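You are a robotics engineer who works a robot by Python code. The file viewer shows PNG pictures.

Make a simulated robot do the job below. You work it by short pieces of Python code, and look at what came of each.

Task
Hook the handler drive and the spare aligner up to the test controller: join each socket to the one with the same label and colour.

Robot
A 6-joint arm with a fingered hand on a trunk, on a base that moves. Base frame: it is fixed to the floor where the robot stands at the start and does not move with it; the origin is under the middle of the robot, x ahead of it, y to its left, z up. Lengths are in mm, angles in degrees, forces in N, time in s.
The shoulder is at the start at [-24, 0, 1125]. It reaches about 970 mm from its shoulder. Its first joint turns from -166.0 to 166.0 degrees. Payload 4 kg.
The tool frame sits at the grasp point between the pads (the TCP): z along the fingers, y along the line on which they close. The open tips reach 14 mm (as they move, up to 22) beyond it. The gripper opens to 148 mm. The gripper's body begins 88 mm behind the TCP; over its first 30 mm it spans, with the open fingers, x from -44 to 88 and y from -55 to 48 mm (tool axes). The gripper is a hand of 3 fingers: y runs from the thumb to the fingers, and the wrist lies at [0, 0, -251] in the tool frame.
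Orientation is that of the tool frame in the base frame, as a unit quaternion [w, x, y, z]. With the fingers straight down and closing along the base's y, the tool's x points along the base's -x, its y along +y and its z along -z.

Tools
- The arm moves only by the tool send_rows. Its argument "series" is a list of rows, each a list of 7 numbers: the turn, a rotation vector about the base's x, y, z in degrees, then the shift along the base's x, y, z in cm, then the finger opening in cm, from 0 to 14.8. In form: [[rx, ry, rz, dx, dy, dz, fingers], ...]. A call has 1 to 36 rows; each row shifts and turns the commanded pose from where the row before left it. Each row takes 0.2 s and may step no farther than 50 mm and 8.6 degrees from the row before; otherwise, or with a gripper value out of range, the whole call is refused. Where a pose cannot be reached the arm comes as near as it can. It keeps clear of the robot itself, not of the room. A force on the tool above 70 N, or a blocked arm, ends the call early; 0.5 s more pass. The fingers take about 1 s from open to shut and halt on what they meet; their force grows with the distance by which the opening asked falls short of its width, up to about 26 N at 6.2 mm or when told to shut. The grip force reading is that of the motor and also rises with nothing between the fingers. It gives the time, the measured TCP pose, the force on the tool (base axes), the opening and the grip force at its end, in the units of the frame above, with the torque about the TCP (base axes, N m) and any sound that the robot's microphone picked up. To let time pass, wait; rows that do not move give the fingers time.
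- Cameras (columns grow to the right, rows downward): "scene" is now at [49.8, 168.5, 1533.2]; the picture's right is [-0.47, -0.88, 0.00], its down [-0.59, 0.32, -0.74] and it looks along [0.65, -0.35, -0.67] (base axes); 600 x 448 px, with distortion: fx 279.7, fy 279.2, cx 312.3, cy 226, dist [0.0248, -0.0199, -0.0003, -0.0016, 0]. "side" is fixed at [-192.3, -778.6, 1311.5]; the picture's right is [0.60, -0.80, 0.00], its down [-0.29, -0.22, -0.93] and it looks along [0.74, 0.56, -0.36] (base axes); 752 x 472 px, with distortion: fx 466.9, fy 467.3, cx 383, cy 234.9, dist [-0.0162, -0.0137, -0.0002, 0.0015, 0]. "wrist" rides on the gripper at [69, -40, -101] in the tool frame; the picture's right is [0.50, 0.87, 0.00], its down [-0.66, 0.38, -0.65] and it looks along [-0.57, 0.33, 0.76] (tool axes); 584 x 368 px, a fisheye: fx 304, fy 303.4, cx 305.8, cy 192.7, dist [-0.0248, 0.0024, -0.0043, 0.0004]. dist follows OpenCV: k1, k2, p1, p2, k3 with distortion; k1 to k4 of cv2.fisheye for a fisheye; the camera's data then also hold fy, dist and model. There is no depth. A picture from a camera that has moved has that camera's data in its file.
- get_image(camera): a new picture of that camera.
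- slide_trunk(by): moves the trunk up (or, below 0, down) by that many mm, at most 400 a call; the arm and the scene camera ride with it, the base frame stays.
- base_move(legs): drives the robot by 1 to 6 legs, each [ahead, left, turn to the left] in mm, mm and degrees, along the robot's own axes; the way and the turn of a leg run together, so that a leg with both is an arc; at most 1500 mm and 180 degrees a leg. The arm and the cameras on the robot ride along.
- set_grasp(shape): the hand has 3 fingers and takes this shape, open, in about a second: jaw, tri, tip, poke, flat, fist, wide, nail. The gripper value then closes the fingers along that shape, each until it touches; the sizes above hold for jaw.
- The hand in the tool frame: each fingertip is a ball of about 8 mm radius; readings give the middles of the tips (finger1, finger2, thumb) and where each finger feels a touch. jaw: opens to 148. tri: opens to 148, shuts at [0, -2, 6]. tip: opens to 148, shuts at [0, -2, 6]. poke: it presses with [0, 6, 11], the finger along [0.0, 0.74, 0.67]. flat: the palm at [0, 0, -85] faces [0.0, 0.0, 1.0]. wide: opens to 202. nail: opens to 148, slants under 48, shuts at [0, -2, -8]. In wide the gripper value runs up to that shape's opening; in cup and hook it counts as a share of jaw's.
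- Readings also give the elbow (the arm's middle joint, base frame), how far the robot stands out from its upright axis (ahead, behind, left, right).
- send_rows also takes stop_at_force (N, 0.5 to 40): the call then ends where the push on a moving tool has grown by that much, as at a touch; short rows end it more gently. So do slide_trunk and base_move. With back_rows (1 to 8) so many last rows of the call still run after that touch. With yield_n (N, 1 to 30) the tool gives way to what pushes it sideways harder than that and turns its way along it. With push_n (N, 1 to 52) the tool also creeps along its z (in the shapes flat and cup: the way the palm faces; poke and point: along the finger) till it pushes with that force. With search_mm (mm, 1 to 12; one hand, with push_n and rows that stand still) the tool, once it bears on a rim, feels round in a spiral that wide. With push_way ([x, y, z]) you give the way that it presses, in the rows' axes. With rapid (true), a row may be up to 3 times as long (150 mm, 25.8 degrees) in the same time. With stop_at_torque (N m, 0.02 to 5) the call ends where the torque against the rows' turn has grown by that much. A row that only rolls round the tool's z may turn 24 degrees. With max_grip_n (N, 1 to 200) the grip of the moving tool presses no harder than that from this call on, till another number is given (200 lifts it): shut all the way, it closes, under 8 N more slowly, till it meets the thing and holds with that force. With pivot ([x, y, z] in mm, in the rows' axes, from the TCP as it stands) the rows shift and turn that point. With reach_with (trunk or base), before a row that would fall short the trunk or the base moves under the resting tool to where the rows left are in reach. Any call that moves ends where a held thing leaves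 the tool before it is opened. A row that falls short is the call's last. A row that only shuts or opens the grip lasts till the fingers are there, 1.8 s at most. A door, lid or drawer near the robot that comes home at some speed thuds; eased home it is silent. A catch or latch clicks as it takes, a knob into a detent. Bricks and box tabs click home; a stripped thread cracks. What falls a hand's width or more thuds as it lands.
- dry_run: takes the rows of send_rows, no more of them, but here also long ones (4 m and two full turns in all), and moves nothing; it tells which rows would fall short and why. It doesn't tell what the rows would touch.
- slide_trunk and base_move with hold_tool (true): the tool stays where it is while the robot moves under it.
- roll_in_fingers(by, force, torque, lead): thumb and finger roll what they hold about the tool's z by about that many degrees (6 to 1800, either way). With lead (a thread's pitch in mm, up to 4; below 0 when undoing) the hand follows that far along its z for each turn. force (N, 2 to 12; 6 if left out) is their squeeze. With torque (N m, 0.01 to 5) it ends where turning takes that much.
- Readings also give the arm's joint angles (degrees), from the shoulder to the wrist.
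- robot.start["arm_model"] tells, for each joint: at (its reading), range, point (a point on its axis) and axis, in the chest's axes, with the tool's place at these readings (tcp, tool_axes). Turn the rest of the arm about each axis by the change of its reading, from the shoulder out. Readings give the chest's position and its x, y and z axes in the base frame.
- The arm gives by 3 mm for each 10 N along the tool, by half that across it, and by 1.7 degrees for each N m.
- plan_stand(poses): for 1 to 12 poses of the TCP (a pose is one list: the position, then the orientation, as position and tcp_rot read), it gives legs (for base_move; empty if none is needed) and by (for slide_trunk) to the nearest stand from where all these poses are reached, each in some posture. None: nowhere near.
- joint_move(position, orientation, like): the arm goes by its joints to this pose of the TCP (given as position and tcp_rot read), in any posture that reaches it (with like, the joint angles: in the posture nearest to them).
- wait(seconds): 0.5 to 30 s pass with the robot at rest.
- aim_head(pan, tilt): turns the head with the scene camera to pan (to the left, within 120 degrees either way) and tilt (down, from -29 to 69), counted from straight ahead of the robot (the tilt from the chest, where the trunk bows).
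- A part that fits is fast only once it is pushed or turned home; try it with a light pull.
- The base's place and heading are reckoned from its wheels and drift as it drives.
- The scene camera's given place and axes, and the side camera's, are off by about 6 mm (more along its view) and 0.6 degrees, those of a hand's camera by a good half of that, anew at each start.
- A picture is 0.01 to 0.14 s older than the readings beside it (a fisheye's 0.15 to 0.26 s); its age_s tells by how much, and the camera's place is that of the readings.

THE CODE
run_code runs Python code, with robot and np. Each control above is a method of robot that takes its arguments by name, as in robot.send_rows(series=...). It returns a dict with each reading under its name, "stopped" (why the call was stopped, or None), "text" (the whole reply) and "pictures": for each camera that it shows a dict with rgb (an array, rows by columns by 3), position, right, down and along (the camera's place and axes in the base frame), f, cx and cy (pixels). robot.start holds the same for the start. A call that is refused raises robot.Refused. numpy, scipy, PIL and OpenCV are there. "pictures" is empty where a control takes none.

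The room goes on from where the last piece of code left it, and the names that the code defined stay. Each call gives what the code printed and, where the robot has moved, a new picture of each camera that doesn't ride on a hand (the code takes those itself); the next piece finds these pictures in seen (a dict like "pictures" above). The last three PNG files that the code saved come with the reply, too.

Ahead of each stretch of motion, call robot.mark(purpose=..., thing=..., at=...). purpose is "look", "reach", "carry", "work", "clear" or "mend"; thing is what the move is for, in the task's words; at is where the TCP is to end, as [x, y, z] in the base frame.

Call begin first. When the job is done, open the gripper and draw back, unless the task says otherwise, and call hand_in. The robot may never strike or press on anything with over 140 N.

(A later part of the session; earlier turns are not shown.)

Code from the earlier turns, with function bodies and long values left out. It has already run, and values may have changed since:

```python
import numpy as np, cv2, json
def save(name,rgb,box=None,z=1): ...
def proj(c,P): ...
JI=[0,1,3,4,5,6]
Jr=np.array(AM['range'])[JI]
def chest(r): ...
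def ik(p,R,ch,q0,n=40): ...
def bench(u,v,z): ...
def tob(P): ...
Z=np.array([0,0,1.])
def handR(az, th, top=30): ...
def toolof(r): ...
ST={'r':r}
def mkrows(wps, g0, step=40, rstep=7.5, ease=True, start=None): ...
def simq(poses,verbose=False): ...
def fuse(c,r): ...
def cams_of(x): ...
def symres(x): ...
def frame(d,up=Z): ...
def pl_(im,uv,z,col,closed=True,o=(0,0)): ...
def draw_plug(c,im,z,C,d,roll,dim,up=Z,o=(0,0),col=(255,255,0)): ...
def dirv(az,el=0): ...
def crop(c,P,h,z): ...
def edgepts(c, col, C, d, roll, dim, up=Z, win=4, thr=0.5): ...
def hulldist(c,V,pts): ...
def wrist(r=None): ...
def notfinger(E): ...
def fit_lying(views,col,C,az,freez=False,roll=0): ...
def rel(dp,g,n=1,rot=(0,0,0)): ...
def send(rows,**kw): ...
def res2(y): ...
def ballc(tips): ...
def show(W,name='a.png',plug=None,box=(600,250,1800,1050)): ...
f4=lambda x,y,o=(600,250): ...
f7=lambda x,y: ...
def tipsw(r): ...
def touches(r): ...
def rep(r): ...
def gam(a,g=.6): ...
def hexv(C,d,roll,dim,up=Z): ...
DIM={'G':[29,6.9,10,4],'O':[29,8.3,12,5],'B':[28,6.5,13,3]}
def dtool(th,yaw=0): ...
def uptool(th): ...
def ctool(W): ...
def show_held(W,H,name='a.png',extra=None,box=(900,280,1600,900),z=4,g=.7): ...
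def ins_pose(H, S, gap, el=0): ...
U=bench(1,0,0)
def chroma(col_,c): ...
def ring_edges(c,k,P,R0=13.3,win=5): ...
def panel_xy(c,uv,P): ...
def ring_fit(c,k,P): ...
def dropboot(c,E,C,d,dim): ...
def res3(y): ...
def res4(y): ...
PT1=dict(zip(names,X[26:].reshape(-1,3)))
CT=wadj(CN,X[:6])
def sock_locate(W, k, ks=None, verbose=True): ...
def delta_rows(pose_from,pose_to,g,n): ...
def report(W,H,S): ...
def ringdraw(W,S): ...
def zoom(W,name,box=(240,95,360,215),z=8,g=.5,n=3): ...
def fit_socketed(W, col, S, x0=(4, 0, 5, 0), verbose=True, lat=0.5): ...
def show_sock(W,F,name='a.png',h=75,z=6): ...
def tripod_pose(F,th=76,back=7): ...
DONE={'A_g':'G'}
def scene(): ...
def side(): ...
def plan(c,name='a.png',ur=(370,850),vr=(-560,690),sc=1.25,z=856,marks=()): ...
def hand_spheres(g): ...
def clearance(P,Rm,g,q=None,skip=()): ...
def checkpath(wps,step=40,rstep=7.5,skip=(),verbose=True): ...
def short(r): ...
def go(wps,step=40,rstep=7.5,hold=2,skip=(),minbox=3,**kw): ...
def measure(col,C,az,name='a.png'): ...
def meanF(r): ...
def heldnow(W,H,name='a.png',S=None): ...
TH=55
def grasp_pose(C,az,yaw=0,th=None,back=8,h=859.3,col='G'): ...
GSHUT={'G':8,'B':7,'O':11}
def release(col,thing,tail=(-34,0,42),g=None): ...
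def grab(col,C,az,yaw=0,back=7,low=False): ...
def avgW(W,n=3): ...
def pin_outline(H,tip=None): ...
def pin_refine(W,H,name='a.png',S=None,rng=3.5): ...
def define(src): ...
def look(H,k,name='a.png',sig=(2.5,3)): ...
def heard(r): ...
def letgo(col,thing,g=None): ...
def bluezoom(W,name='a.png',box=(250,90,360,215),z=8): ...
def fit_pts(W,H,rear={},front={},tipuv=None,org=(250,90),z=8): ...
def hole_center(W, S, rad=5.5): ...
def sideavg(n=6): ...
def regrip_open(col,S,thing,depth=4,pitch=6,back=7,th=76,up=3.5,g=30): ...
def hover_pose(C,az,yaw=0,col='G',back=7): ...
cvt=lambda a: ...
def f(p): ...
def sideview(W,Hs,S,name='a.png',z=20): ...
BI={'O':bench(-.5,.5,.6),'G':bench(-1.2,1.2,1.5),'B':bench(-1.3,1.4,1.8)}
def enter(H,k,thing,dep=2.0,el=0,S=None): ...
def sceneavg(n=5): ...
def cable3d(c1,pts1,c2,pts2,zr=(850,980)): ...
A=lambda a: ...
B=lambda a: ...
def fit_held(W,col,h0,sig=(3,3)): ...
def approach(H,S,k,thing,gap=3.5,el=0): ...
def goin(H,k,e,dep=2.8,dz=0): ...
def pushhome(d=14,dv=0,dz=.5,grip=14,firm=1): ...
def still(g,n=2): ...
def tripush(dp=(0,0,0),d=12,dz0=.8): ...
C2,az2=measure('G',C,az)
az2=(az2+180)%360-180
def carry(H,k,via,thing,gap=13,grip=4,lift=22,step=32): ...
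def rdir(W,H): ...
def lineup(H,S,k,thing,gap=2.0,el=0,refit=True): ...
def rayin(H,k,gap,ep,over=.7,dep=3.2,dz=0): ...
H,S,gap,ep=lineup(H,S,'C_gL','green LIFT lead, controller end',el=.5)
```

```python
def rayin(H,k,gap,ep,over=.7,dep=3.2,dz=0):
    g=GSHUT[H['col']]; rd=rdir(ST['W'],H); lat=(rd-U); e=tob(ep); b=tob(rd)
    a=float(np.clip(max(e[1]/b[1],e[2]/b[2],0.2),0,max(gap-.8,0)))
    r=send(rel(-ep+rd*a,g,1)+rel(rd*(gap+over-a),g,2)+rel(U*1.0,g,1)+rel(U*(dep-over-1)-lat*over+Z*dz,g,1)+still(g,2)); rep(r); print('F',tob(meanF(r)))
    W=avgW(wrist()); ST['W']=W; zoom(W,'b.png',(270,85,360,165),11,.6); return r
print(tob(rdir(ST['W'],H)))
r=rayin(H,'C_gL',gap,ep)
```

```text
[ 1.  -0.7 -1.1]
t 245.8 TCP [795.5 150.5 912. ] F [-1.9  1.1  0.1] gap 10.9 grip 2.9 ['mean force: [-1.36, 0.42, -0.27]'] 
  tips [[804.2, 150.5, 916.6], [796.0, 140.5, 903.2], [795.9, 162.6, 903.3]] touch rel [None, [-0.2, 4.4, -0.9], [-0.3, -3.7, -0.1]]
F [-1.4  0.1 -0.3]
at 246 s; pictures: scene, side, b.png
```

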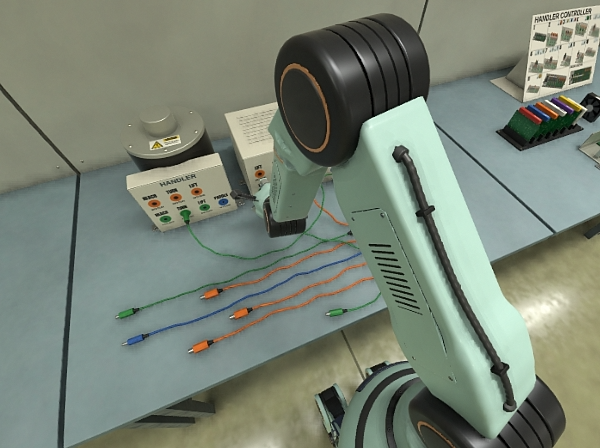

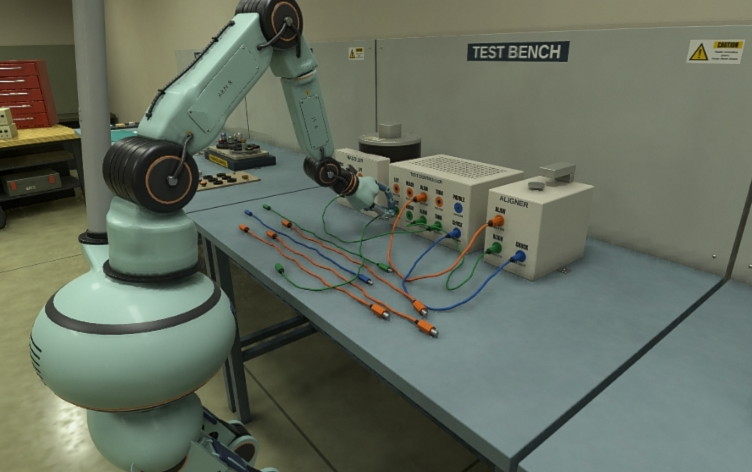

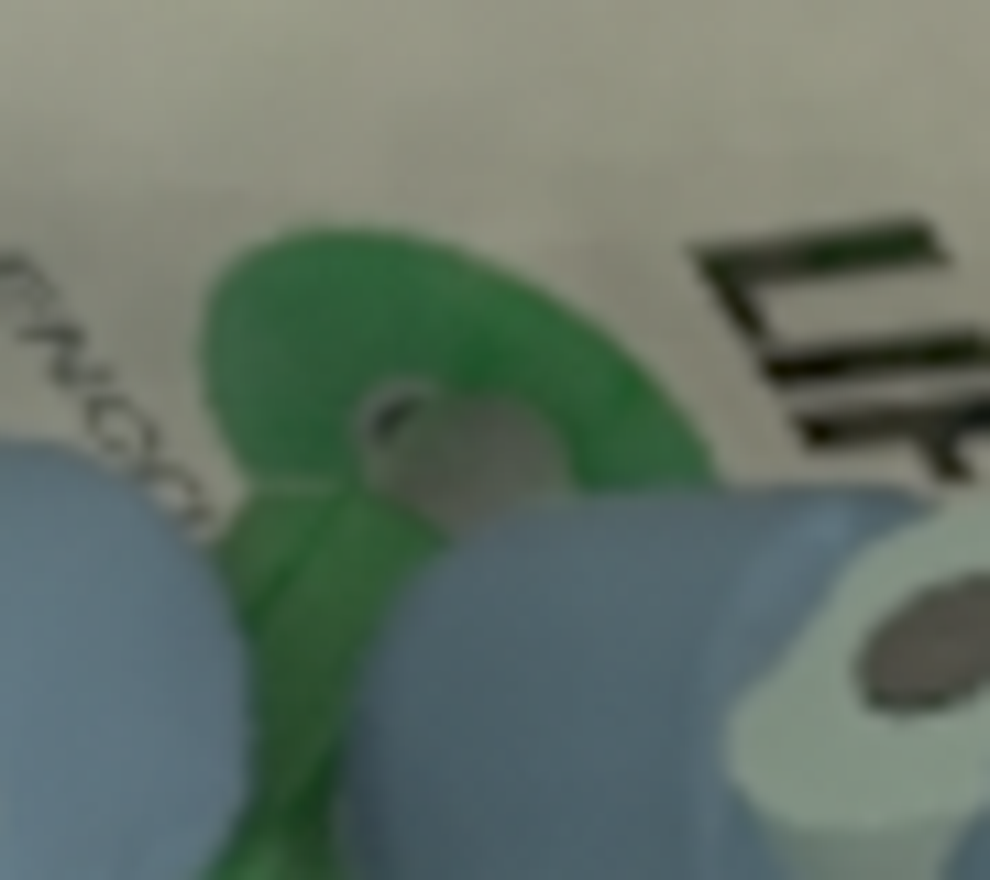

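```python
g=7
r=send(rel(bench(-1.8,0,-.5),g,1)+rel(bench(0,.2,-1.7),g,1)+rel(bench(4.2,0,0),g,3)+still(g,2)); rep(r); print('F',tob(meanF(r)))
W=avgW(wrist()); ST['W']=W; zoom(W,'b.png',(270,85,360,165),11,.6); S=sock_locate(W,'C_gL'); H2=fit_held(W,'G',H['h']*[1,0,1,1,1,0],sig=(2,2)); report(W,H2,S); report(W,H,S)
```

```text
t 247.3 TCP [797.9 150.8 911.6] F [-0.7 -0.5  0.3] gap 11.1 grip 3.1 ['mean force: [-1.99, 0.08, 0.12]'] 
  tips [[805.9, 149.9, 915.1], [798.4, 140.8, 902.8], [798.3, 162.9, 902.9]] touch rel [None, [0.3, 3.5, -0.9], [-0.5, -4.0, 0.0]]
F [-2.  -0.4  0.1]
rings [('C_oL', 60), ('C_oR', 30)] shift [0.3 0.9 1.9] socket [827.1 150.8 900. ]
held [ 6.2  0.1 -4.6 54.9  2.1  7.9] n 29 res [0.3 0.3 0.3]
tip-socket [ 1.8 -0.1 -1.5] axis [57.3  0.6  0.3]
tip-socket [3.7 1.2 0.8] axis [57.3 -0.1  0.3]
at 247 s; pictures: scene, side, b.png
```

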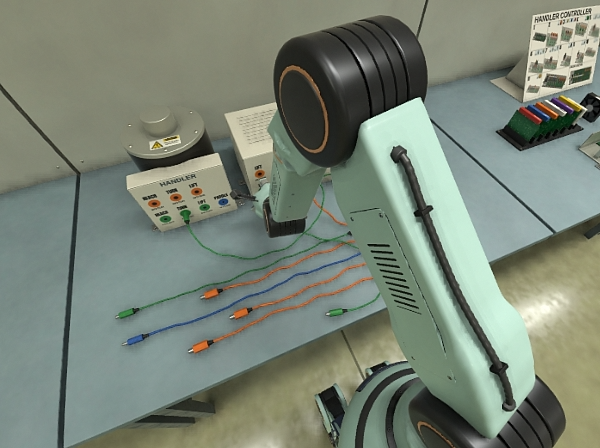

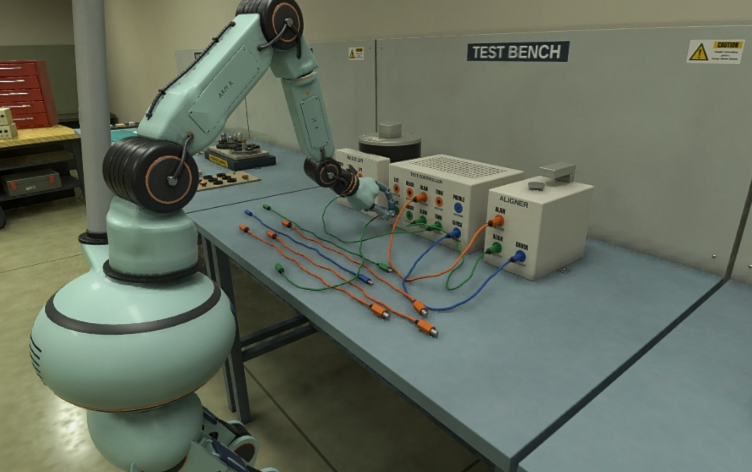

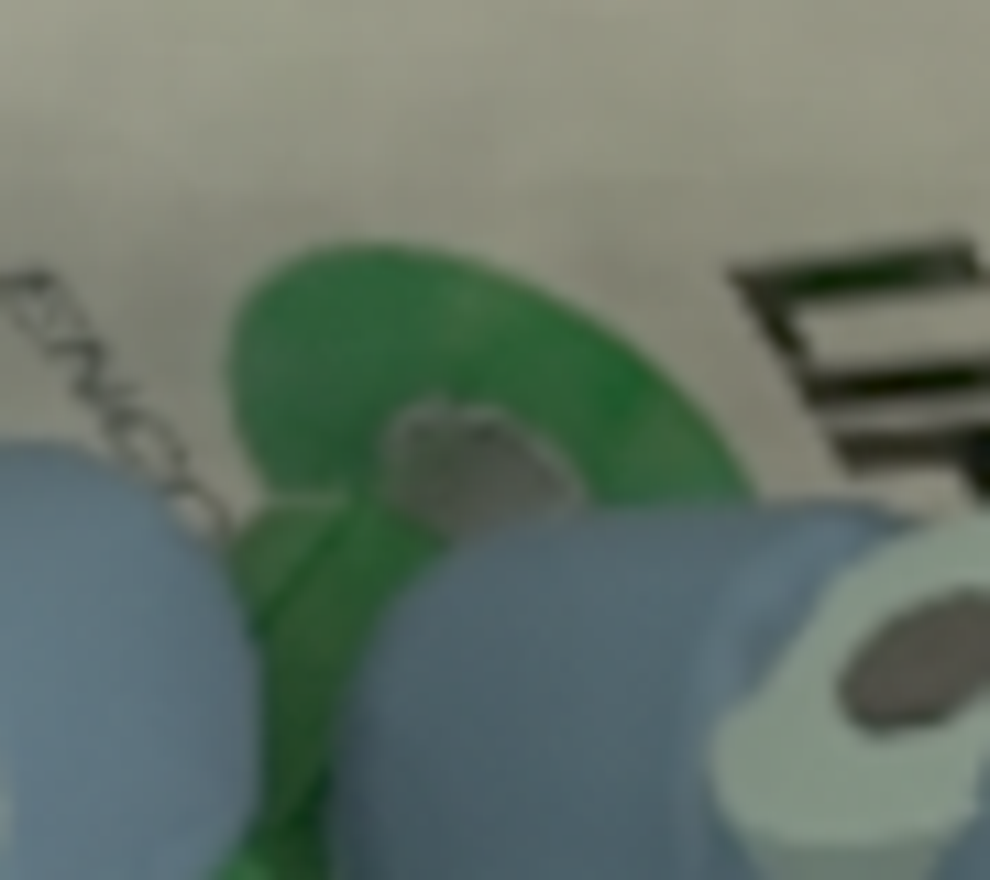

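```python
def touchrel(r): return [None if t is None else tob(toolof(r)[1]@(np.array(t)-c)) for t,c in zip(touches(r),r['fingertips'])]
def firmpush(d=12.5,dv=0,dz=.4,pre=1.2):
    r=send(rel(bench(pre,dv,dz),0,1)+still(0,2),max_grip_n=10); rep(r); print('F',tob(meanF(r))); tt=touchrel(r)
    if tt[1] is not None and tt[2] is not None and tt[1][2]+tt[2][2]>-2.8:
        r=send(rel(bench(d,0,0),0,7)+still(0,2),max_grip_n=12,stop_at_force=13); rep(r); print('F',tob(meanF(r)))
    W=avgW(wrist()); ST['W']=W; zoom(W,'b.png',(240,90,370,215),7,.6); return r
r=firmpush(12.5,.3,0)
```

```text
t 248.3 TCP [798.  151.3 912.3] F [-2.7 -0.8 -0.1] gap 10.6 grip 10.2 ['mean force: [-2.89, 0.4, 0.14]'] 
  tips [[803.2, 151.4, 916.0], [798.8, 141.0, 904.8], [799.2, 161.4, 904.5]] touch rel [[3.9, -1.0, -8.2], [1.3, 3.3, -0.1], [-0.5, -2.2, -0.4]]
F [-2.9 -0.3  0.1]
t 250.3 TCP [806.6 151.2 911.3] F [-12.1  -1.8   2.1] gap 11.5 grip 12.0 ['mean force: [-11.87, 0.78, 2.69]'] 
  tips [[807.9, 150.7, 911.8], [807.7, 140.7, 902.7], [806.6, 160.4, 904.0]] touch rel [None, [2.4, 4.4, -3.8], [1.2, -3.6, -3.3]]
F [-11.7  -2.1   2.7]
at 250 s; pictures: scene, side, b.png
```

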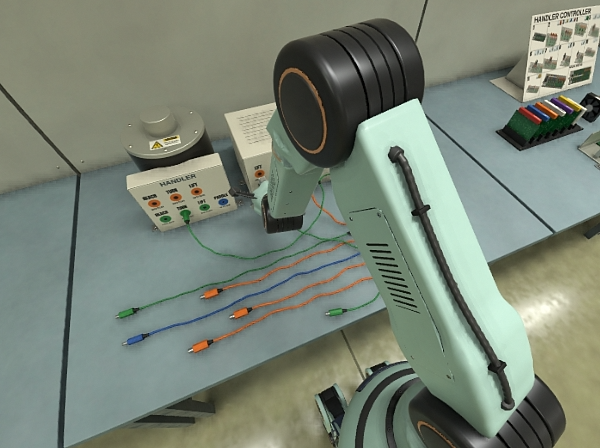

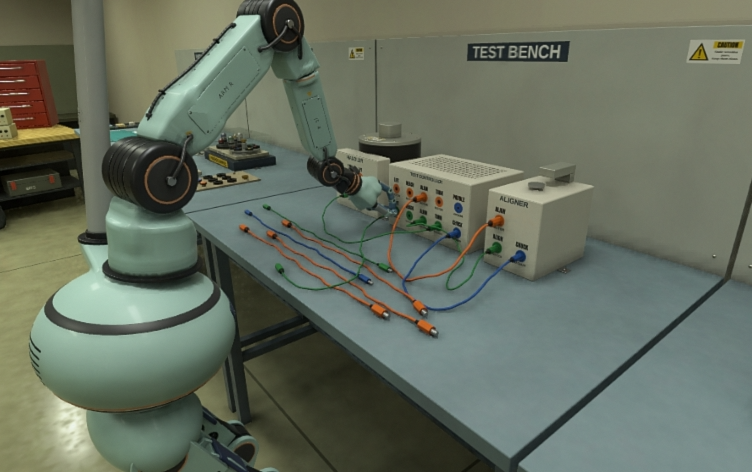

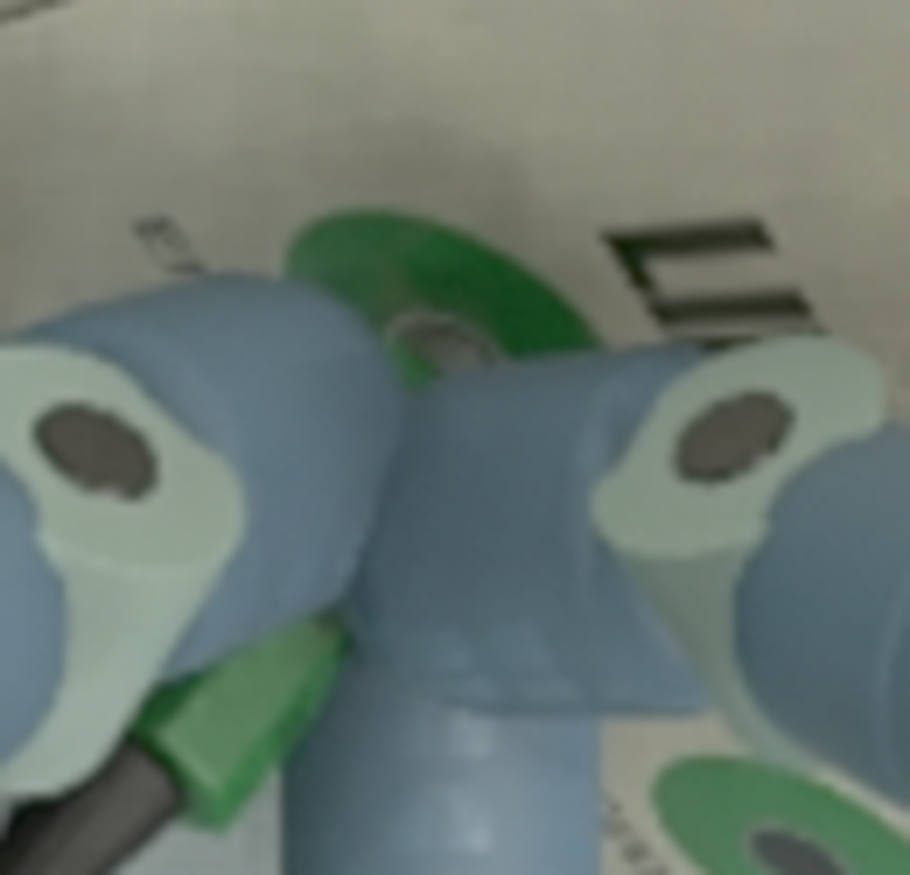

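```python
W=regrip_open('G',bench(826.8,152,900.3),'green LIFT lead, controller end',depth=3.5,pitch=7,up=4)
S=sock_locate(W,'C_gL'); F=fit_socketed(W,'G',S,x0=(3.5,0,8,0)); show_sock(W,F,'a.png',h=75,z=6)
Pt,Rt=tripod_pose(F,th=76,back=7); print(tob(Pt-W['pose'][0]))
```

```text
t 252.2 TCP [791.8 153.  899.6] F [0.2 0.3 0.7] gap 30.5 grip 0.2 ['mean force: [0.32, 0.26, 0.62]'] 
  tips [[803.0, 152.9, 920.5], [794.0, 132.9, 887.3], [794.3, 172.7, 886.9]] touch rel [None, None, None]
rings [('C_oL', 60), ('C_gL', 28), ('C_gR', 33)] shift [-0.7  1.8  2.1] socket [826.1 151.7 900.2]
depth,yaw,pitch,roll [ 3.  -2.1  2.3 -4.9  0.5 -0.2] n 66 res 0.17
[-0.4  0.8  1.3]
at 252 s; pictures: scene, side, a.png
```

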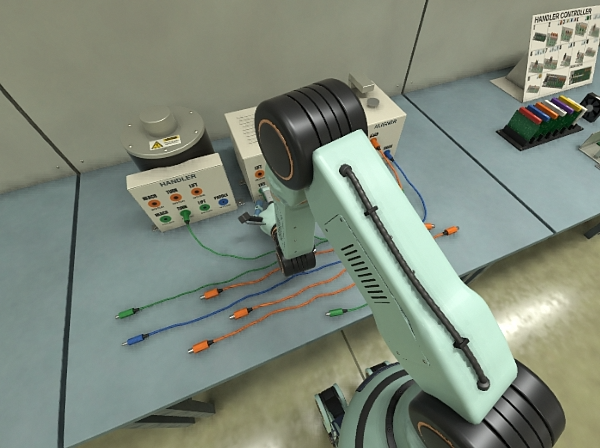

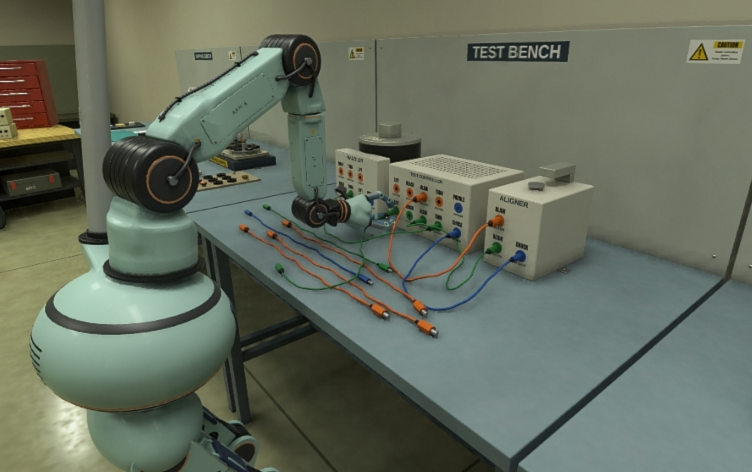

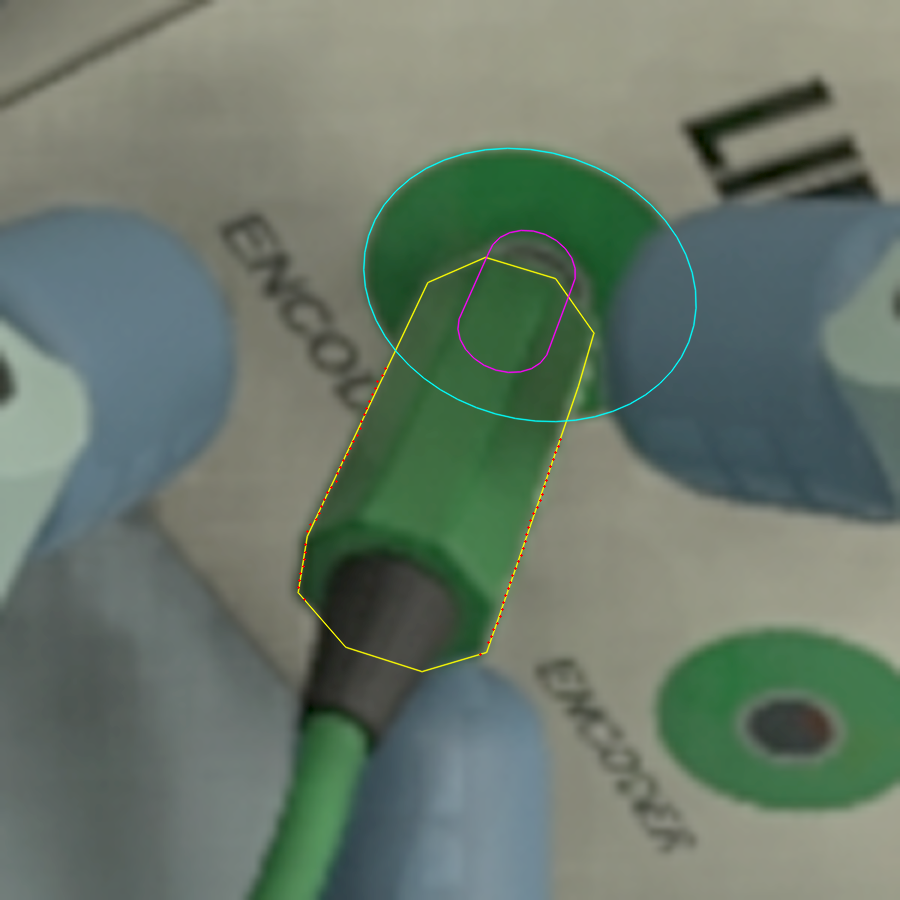

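```python
r=tripush((0,.3,1.2),d=12.5,dz0=.9)
```

```text
t 253.6 TCP [793.6 153.4 900.5] F [ 0.5 -0.8  0.6] gap 11.2 grip 3.9 ['mean force: [-0.44, -0.37, -0.14]'] 
  tips [[802.7, 153.1, 912.4], [797.6, 141.3, 893.3], [798.1, 163.5, 893.2]] touch rel [[0.9, 0.1, -7.2], [-0.3, 3.8, 3.6], [-0.7, -4.5, 2.1]]
F [-0.3 -0.5 -0.1]
t 255.6 TCP [800.8 150.9 901.3] F [-13.2   0.6   0. ] gap 12.7 grip 17.9 ['mean force: [-11.89, 3.23, 0.78]', 'heard: snap'] 
  tips [[808.1, 151.3, 911.2], [805.0, 139.9, 894.2], [804.5, 161.7, 894.2]] touch rel [[0.4, -0.9, -4.8], [0.3, 3.9, 1.9], [-0.7, -5.0, 2.6]]
F [-12.3   0.3   0.8]
at 256 s; pictures: scene, side, b.png
```

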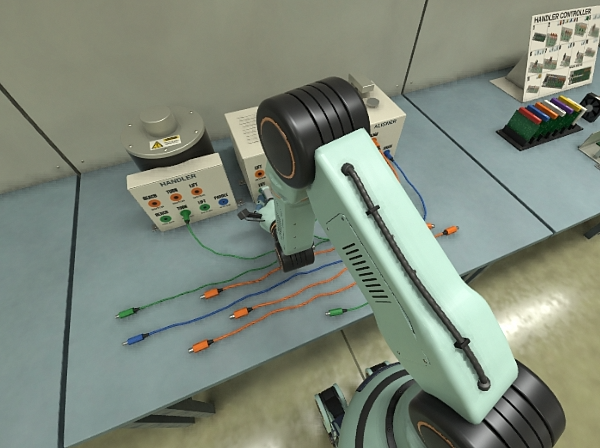

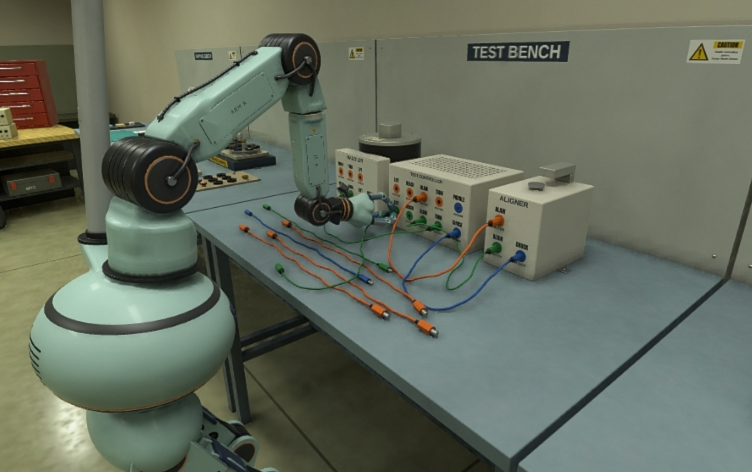

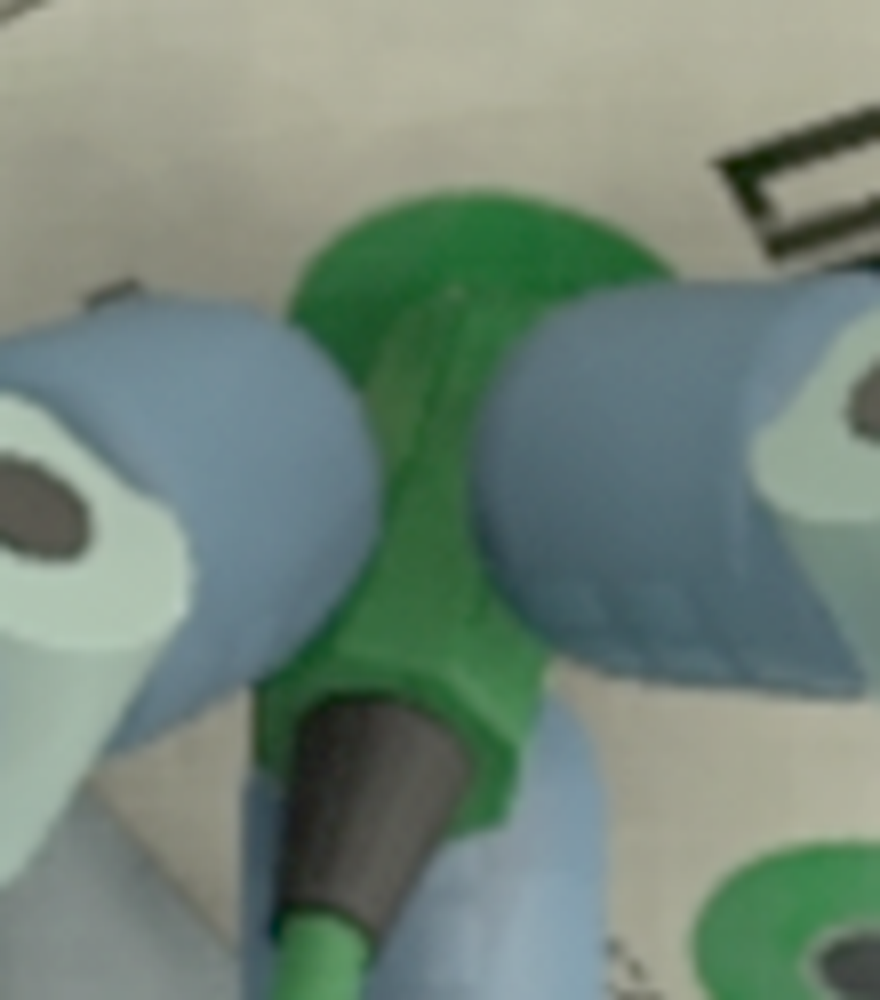

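```python
DONE['C_gL']='G'
import inspect
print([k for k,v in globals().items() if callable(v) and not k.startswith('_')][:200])
try:
    print(type(SRC), list(SRC.keys()) if isinstance(SRC,dict) else len(SRC))
except Exception as e: print(e)
print(ST.keys())
```

```text
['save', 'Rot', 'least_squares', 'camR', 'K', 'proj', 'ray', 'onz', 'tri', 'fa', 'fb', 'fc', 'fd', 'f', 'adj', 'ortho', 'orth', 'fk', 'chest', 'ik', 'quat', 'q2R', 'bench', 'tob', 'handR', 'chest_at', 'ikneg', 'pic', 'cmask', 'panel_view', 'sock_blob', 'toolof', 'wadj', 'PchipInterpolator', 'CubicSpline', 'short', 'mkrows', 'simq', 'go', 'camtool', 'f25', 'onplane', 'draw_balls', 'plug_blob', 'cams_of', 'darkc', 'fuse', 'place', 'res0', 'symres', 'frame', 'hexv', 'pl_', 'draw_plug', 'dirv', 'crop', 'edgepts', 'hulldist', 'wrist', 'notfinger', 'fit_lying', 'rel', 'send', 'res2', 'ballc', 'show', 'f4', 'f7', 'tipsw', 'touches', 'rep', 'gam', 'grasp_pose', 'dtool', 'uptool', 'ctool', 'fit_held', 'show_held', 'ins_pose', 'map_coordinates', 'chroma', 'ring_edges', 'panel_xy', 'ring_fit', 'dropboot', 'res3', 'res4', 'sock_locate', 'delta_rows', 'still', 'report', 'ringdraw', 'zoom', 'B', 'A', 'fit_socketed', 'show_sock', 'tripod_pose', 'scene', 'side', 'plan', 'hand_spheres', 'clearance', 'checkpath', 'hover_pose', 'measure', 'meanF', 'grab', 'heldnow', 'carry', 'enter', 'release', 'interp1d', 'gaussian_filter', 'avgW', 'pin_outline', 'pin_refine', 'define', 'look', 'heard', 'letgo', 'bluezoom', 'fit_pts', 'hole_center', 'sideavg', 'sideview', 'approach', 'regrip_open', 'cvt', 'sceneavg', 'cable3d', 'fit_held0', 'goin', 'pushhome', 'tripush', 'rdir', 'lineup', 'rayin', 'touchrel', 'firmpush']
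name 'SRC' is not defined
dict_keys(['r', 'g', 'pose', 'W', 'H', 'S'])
at 256 s; pictures: none, as the robot has not moved
```

```python
import inspect
c=sceneavg(); plan(c,'a.png'); save('b.png',cv2.resize(c['rgb'],None,fx=2,fy=2,interpolation=cv2.INTER_CUBIC)); s=sideavg(); save('c.png',cv2.resize(s['rgb'],None,fx=1.6,fy=1.6,interpolation=cv2.INTER_CUBIC))
print(TH, DONE)
```

```text
55 {'A_g': 'G', 'C_gA': 'G', 'C_gT': 'G', 'C_bC': 'B', 'A_o': 'O', 'H_gT': 'G', 'C_oA': 'O', 'A_bC': 'B', 'C_gL': 'G'}
at 256 s; pictures: a.png, b.png, c.png
```

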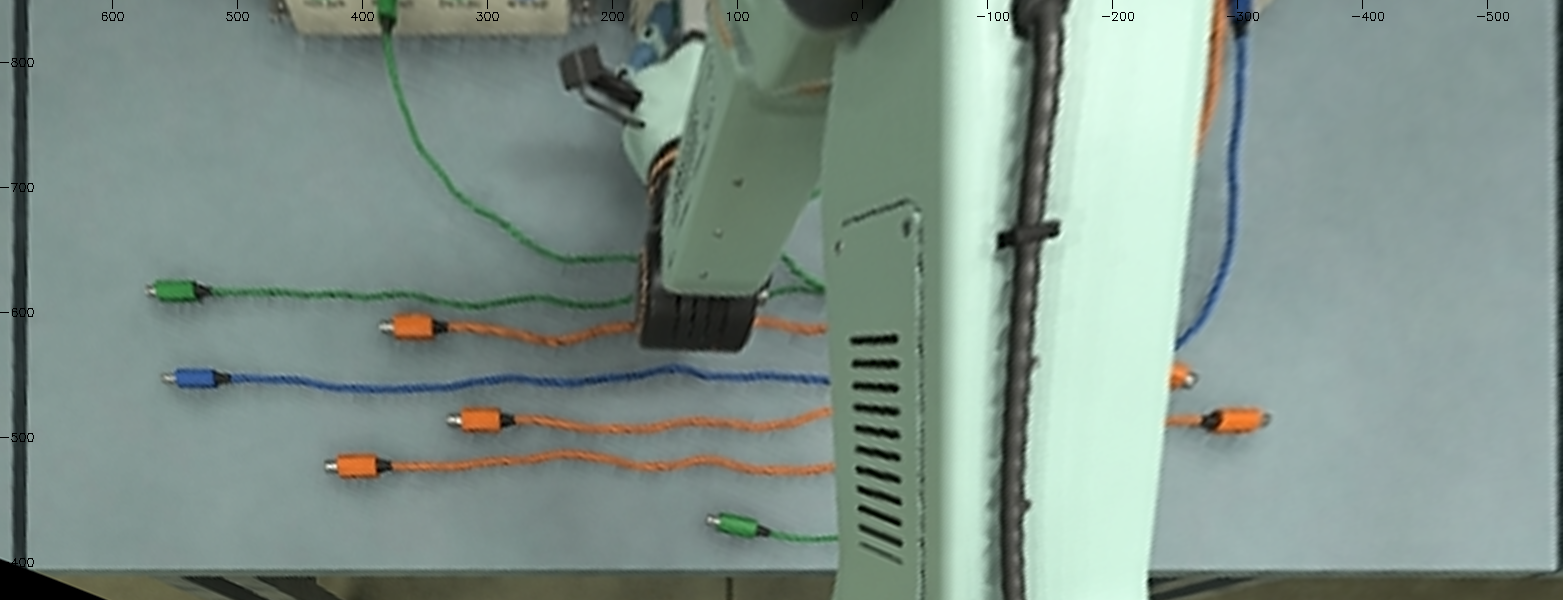

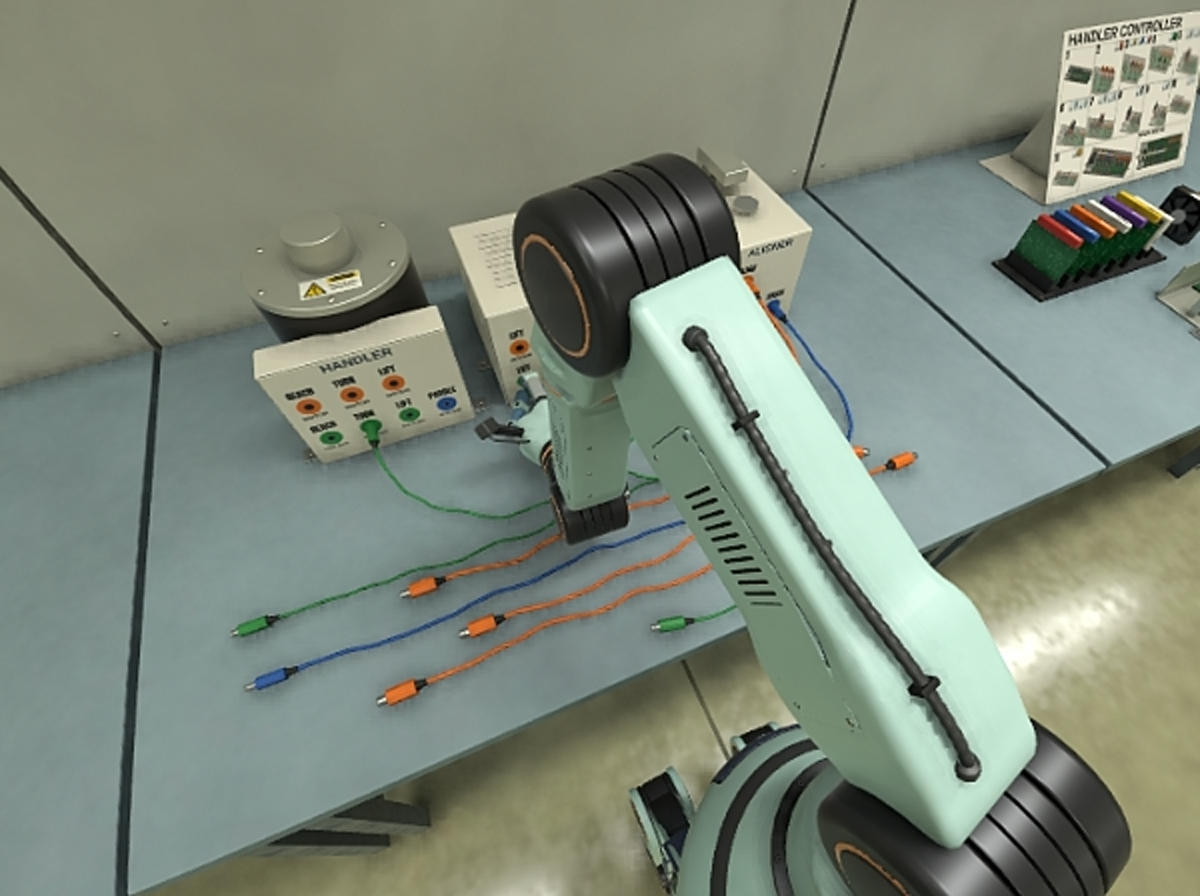

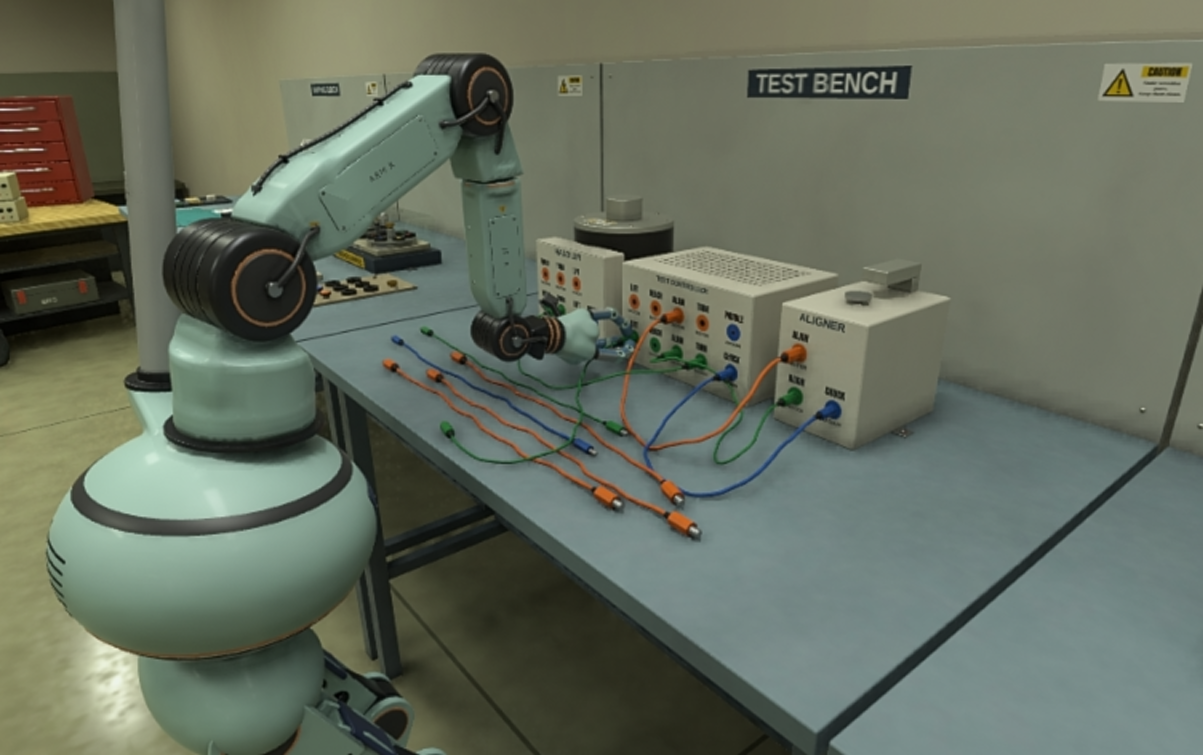

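```python
p,res,n=fit_lying([c],'G',bench(429,99,857.4),76); print(tob(p[:3]),p[3],res,n)
C,az=p[:3],p[3]
plan(c,'a.png',(380,520),(0,200),5,marks=[(C,az)])
ph,Rh=hover_pose(C,az,0,'G'); print(tob(ph))
p0,R0=toolof(ST['r']); print(tob(p0))
```

```text
[429.6 100.4 857.4] 76.28081939390383 0.17911876929218806 [24]
[423.1  74.  886.8]
[800.8 150.9 901.3]
            i2=at(Q-N*3.6); s=(np.sqrt(np.minimum(np.linalg.norm(i-o,axis=1),70))-.8*np.sqrt(np.minimum(np.linalg.norm(i-i2,axis=1),70)))*np.clip((.42-sat)/.15,0,1)*(i.max(1)>50)*~fing(i)
            best.append((s.mean()-.01*(dx*dx+dy*dy),dx,dy))
    sc,dx,dy=max(best); uv=proj(CT,H['tip'])[0]+[dx,dy]; rr=ray(CT,uv)[0]; t=((H['tip']-CT['position'])@H['d'])/(rr@H['d'])
    t0=np.linalg.norm(H['tip']-CT['position']); H=dict(H); H['tip0']=H['tip']; H['tip']=CT['position']+rr*t0
    print('pin shift px',dx,dy,'score',round(sc,2))
    z=12; c=uv.astype(int); o=c-[40,35]; im=gam(cv2.resize(W['rgb'][o[1]:o[1]+75,o[0]:o[0]+80],None,fx=z,fy=z,interpolation=cv2.INTER_CUBIC),.7)
    pl_(im,cv2.convexHull(proj(CT,hexv(H['C'],H['d'],H['h'][5],DIM[H['col']],uptool(52))).astype(np.float32))[:,0],z,(255,255,0),o=o)
    for q in P+[dx,dy]: cv2.circle(im,tuple(np.round((q-o+.5)*z-.5).astype(int).tolist()),2,(255,0,255),-1)
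    if S is not None:
        an=np.linspace(0,2*np.pi,50)
        for rad in(RR,DIM[H['col']][3]): pl_(im,proj(W,S+rad*(np.cos(an)[:,None]*V+np.sin(an)[:,None]*Z)),z,(0,255,255),o=o)
    save(name,im); return H

at 256 s; pictures: a.png
```

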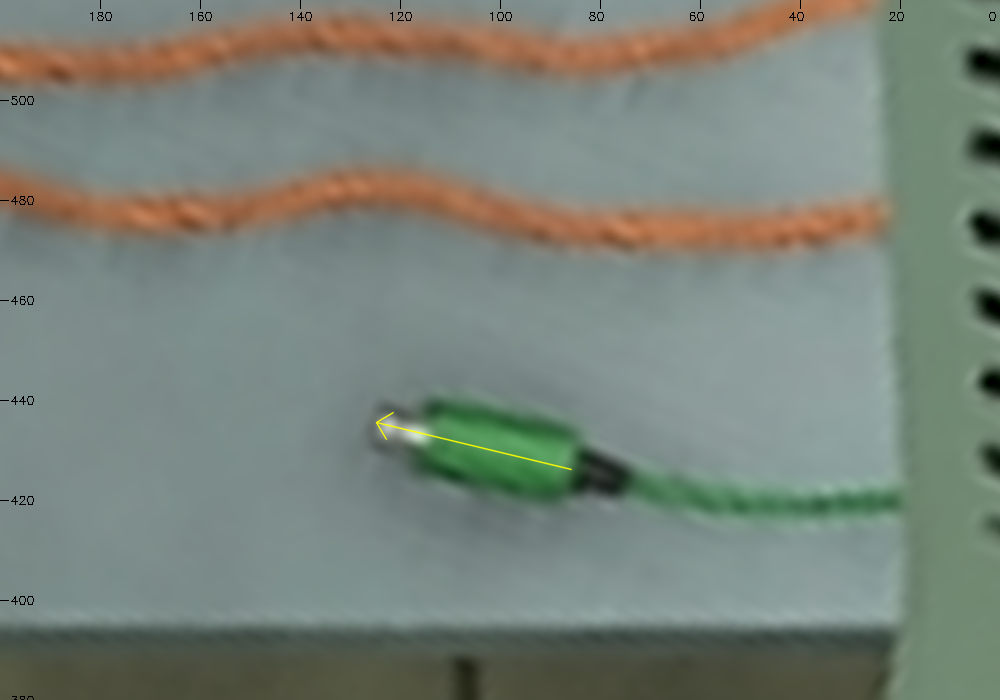

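```python
G4L=(C.copy(),az)
r=letgo('G','green LIFT plug at the controller'); rep(r)
g=28
wps=[(bench(738,150,935),handR(0,66),g),(bench(620,125,990),handR(28,56),g),(bench(470,78,955),handR(66,55),g),(ph,Rh,g)]
w=checkpath(wps,42,8)
rows,poses=mkrows(wps,ST['g'],42,8); print(simq(poses)); d=robot.dry_run(series=rows); print(d['text'][:600])
```

```text
t 256.8 TCP [781.6 151.8 901.3] F [-0.1  0.1  0.2] gap 29.2 grip 0.1 [] 
  tips [[792.9, 152.6, 920.6], [785.1, 133.2, 889.1], [784.1, 170.8, 889.2]] touch rel [None, None, None]
13 rows {'box': (41.2, 'row', 0, np.int64(0)), 'table': (14.4, 'row', 12, np.int64(10)), 'plug': (12.5, 'row', 0, np.int64(10), 'C_gL')} J4 -112.0 15.0 J5 -50.0 J6 48.0 69.0 maxstep 17.0
JOINT WARNING
 [[ -15.3   42.1  129.6   15.4  -71.6   57.9    0.     5.7]
 [ -15.3   32.9  136.3   14.5  -62.6   56.8    0.     9.2]
 [ -10.7   26.1  142.7    2.4  -59.1   57.6    0.    12.1]
 [  -4.8   19.3  147.4  -12.   -54.5   60.     0.    14.4]
 [   2.2   13.9  150.4  -28.9  -50.4   64.6    0.    16.9]
 [   9.7   11.6  152.3  -46.4  -50.5   68.6    0.    17.4]
 [  18.3   12.   153.4  -62.8  -54.1   69.1    0.    16.4]
 [  26.5   13.7  153.3  -77.9  -57.3   68.     0.    15.2]
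 [  33.3   16.4  152.2  -91.2  -59.4   65.9    0.    13.3]
 [  37.8   19.5  150.6 -102.2  -60.4   63.4    0.    11. ]
 [  40.3   23.8  149.6 -108.8  -59.9   59.     0.     6.6]
 [  41.7   32.2  148.  -111.1  -57.3   51.1    0.     8.4]
 [  42.    36.3  147.  -111.7  -55.8   47.5    0.     4.2]]
False
would fall short: row 4, 5, 6, 7, 8, 9, 10, 11, 12, 13 (row 4: joint 3 at its end (1 is at the shoulder); short by 6.0 mm and 1.0 degrees; another posture of the arm reaches the last pose; with reach_with the robot looks for a place from which the rows are in reach)
fingertips at the last pose, as now bent (base frame): [[437.0, -14.0, 901.0], [446.0, -40.0, 875.0], [412.0, -22.0, 875.0]]
at 257 s; pictures: scene, side
```

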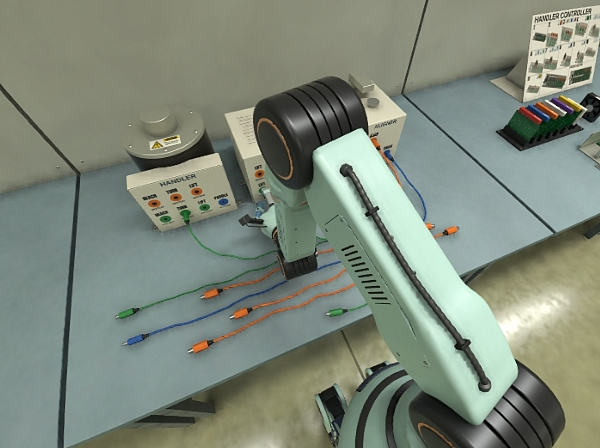

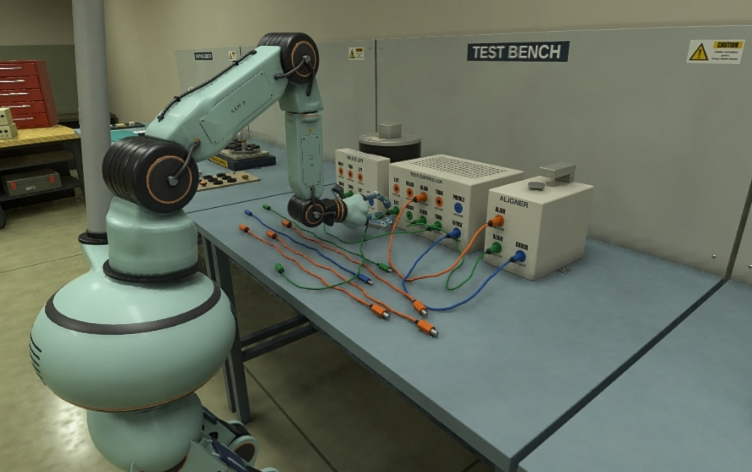

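```python
print(Jr, JI)
q0=np.array(ST['r']['joint angles'])[JI]; ch=chest(ST['r'])
qq=np.array([42,36,147,-111,-56,47.])
for yaw in (0,5,10,14,20):
    for th in (55,50):
        pg,Rg=grasp_pose(C,az,yaw,th=th,back=7); ph_=pg-20*dirv(az+yaw)+18*Z
        a,_=ik(pg,Rg,ch,qq); b,_=ik(ph_,Rg,ch,qq); l,_=ik(pg+Z*22,Rg,ch,qq); print(yaw,th,a.round(0),b[2].round(1),l[2].round(1))
print(ch)
```

```text
[[-164.  164.]
 [ -84.  118.]
 [   2.  147.]
 [-164.  164.]
 [-115.  115.]
 [-172.  172.]] [0, 1, 3, 4, 5, 6]
0 55 [  38.   40.  147. -105.  -55.   43.] 147.0 148.7
0 50 [  35.   36.  149. -102.  -51.   44.] 149.0 150.6
5 55 [  36.   40.  145. -110.  -55.   46.] 144.2 146.2
5 50 [  34.   36.  147. -107.  -51.   47.] 146.4 148.1
10 55 [  34.   39.  142. -115.  -55.   49.] 141.5 143.6
10 50 [  32.   36.  145. -113.  -51.   50.] 143.7 145.7
14 55 [  33.   39.  140. -119.  -56.   51.] 139.4 141.6
14 50 [  31.   36.  143. -117.  -51.   52.] 141.7 143.8
20 55 [  31.   39.  138. -124.  -56.   54.] 136.3 138.7
20 50 [  29.   36.  140. -122.  -52.   55.] 138.7 141.0
(array([ 164.8,   18.1, 1128.8]), array([[ 1. ,  0.2,  0.1],
       [-0.2,  1. , -0. ],
       [-0.1,  0. ,  1. ]]))
at 257 s; pictures: none, as the robot has not moved
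```

```python
yaw=10; ph,Rh=hover_pose(C,az,yaw,'G'); g=28
robot.mark(purpose='reach',thing='other plug of the green LIFT lead',at=[float(a) for a in grasp_pose(C,az,yaw,back=7)[0]])
wps=[(bench(742,150,930),handR(0,68),g),(bench(680,115,965),handR(32,58),g),(bench(570,70,965),handR(70,56),g),(bench(470,62,925),handR(86,55),g),(ph,Rh,g)]
rows,poses=mkrows(wps,ST['g'],42,8); ok=simq(poses,True); d=robot.dry_run(series=rows); print(d['text'][:300]); checkpath(wps,42,8)
if ok and 'would fall short' not in d['text']:
    r=go(wps,step=42,rstep=8); C2,az2=measure('G',C,az); save('c.png',ST['W']['rgb'],None,2)
```

```text
[[ -15.3   42.6  129.8   15.4  -72.8   58.1    0.     5.2]
 [ -14.6   35.2  135.6   12.9  -66.    57.3    0.     7.4]
 [  -9.4   30.8  139.3    0.5  -62.7   58.     0.    12.5]
 [  -3.3   27.   140.9  -13.7  -58.3   59.9    0.    14.1]
 [   2.9   24.1  140.9  -29.1  -54.2   63.9    0.    15.5]
 [   8.6   22.4  139.9  -45.1  -51.6   69.2    0.    15.9]
 [  14.    22.5  138.9  -59.6  -52.9   72.5    0.    14.6]
 [  19.1   22.9  137.4  -73.3  -55.1   75.     0.    13.6]
 [  23.4   23.5  135.5  -85.7  -57.7   76.8    0.    12.4]
 [  26.8   24.1  133.7  -96.7  -60.5   77.8    0.    11. ]
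 [  29.3   24.6  132.3 -106.4  -63.2   77.8    0.     9.7]
 [  31.6   25.1  132.8 -113.4  -64.8   75.3    0.     7. ]
 [  34.    27.   134.7 -119.2  -64.5   70.1    0.     5.8]
 [  35.7   29.8  136.3 -124.   -62.9   64.7    0.     5.4]
 [  37.5   33.6  140.1 -122.3  -59.    57.3    0.     7.5]
 [  37.9   36.   141.5 -120.8  -57.    53.4    0.     3.9]]
every row is in reach
fingertips at the last pose, as now bent (base frame): [[437.0, -15.0, 901.0], [450.0, -38.0, 875.0], [414.0, -27.0, 875.0]]
16 rows {'box': (43.1, 'row', 0, np.int64(0)), 'table': (14.4, 'row', 15, np.int64(10)), 'plug': (13.6, 'row', 0, np.int64(10), 'C_gL')} J4 -124.0 15.0 J5 -52.0 J6 53.0 78.0 maxstep 16.0
16 rows {'box': (43.1, 'row', 0, np.int64(0)), 'table': (14.4, 'row', 15, np.int64(10)), 'plug': (13.6, 'row', 0, np.int64(10), 'C_gL')} J4 -124.0 15.0 J5 -52.0 J6 53.0 78.0 maxstep 16.0
t 260.5 TCP [425.8  73.  886.8] F [0.7 0.3 0.8] gap 28.8 grip 0.0 ['mean force: [0.0, -0.41, -0.72]'] 
plug [428.3 100.8 857.4] 76.7 moved [-1.2  0.5 -0. ] n 92 res 0.53
at 261 s; pictures: scene, side, a.png, c.png
```

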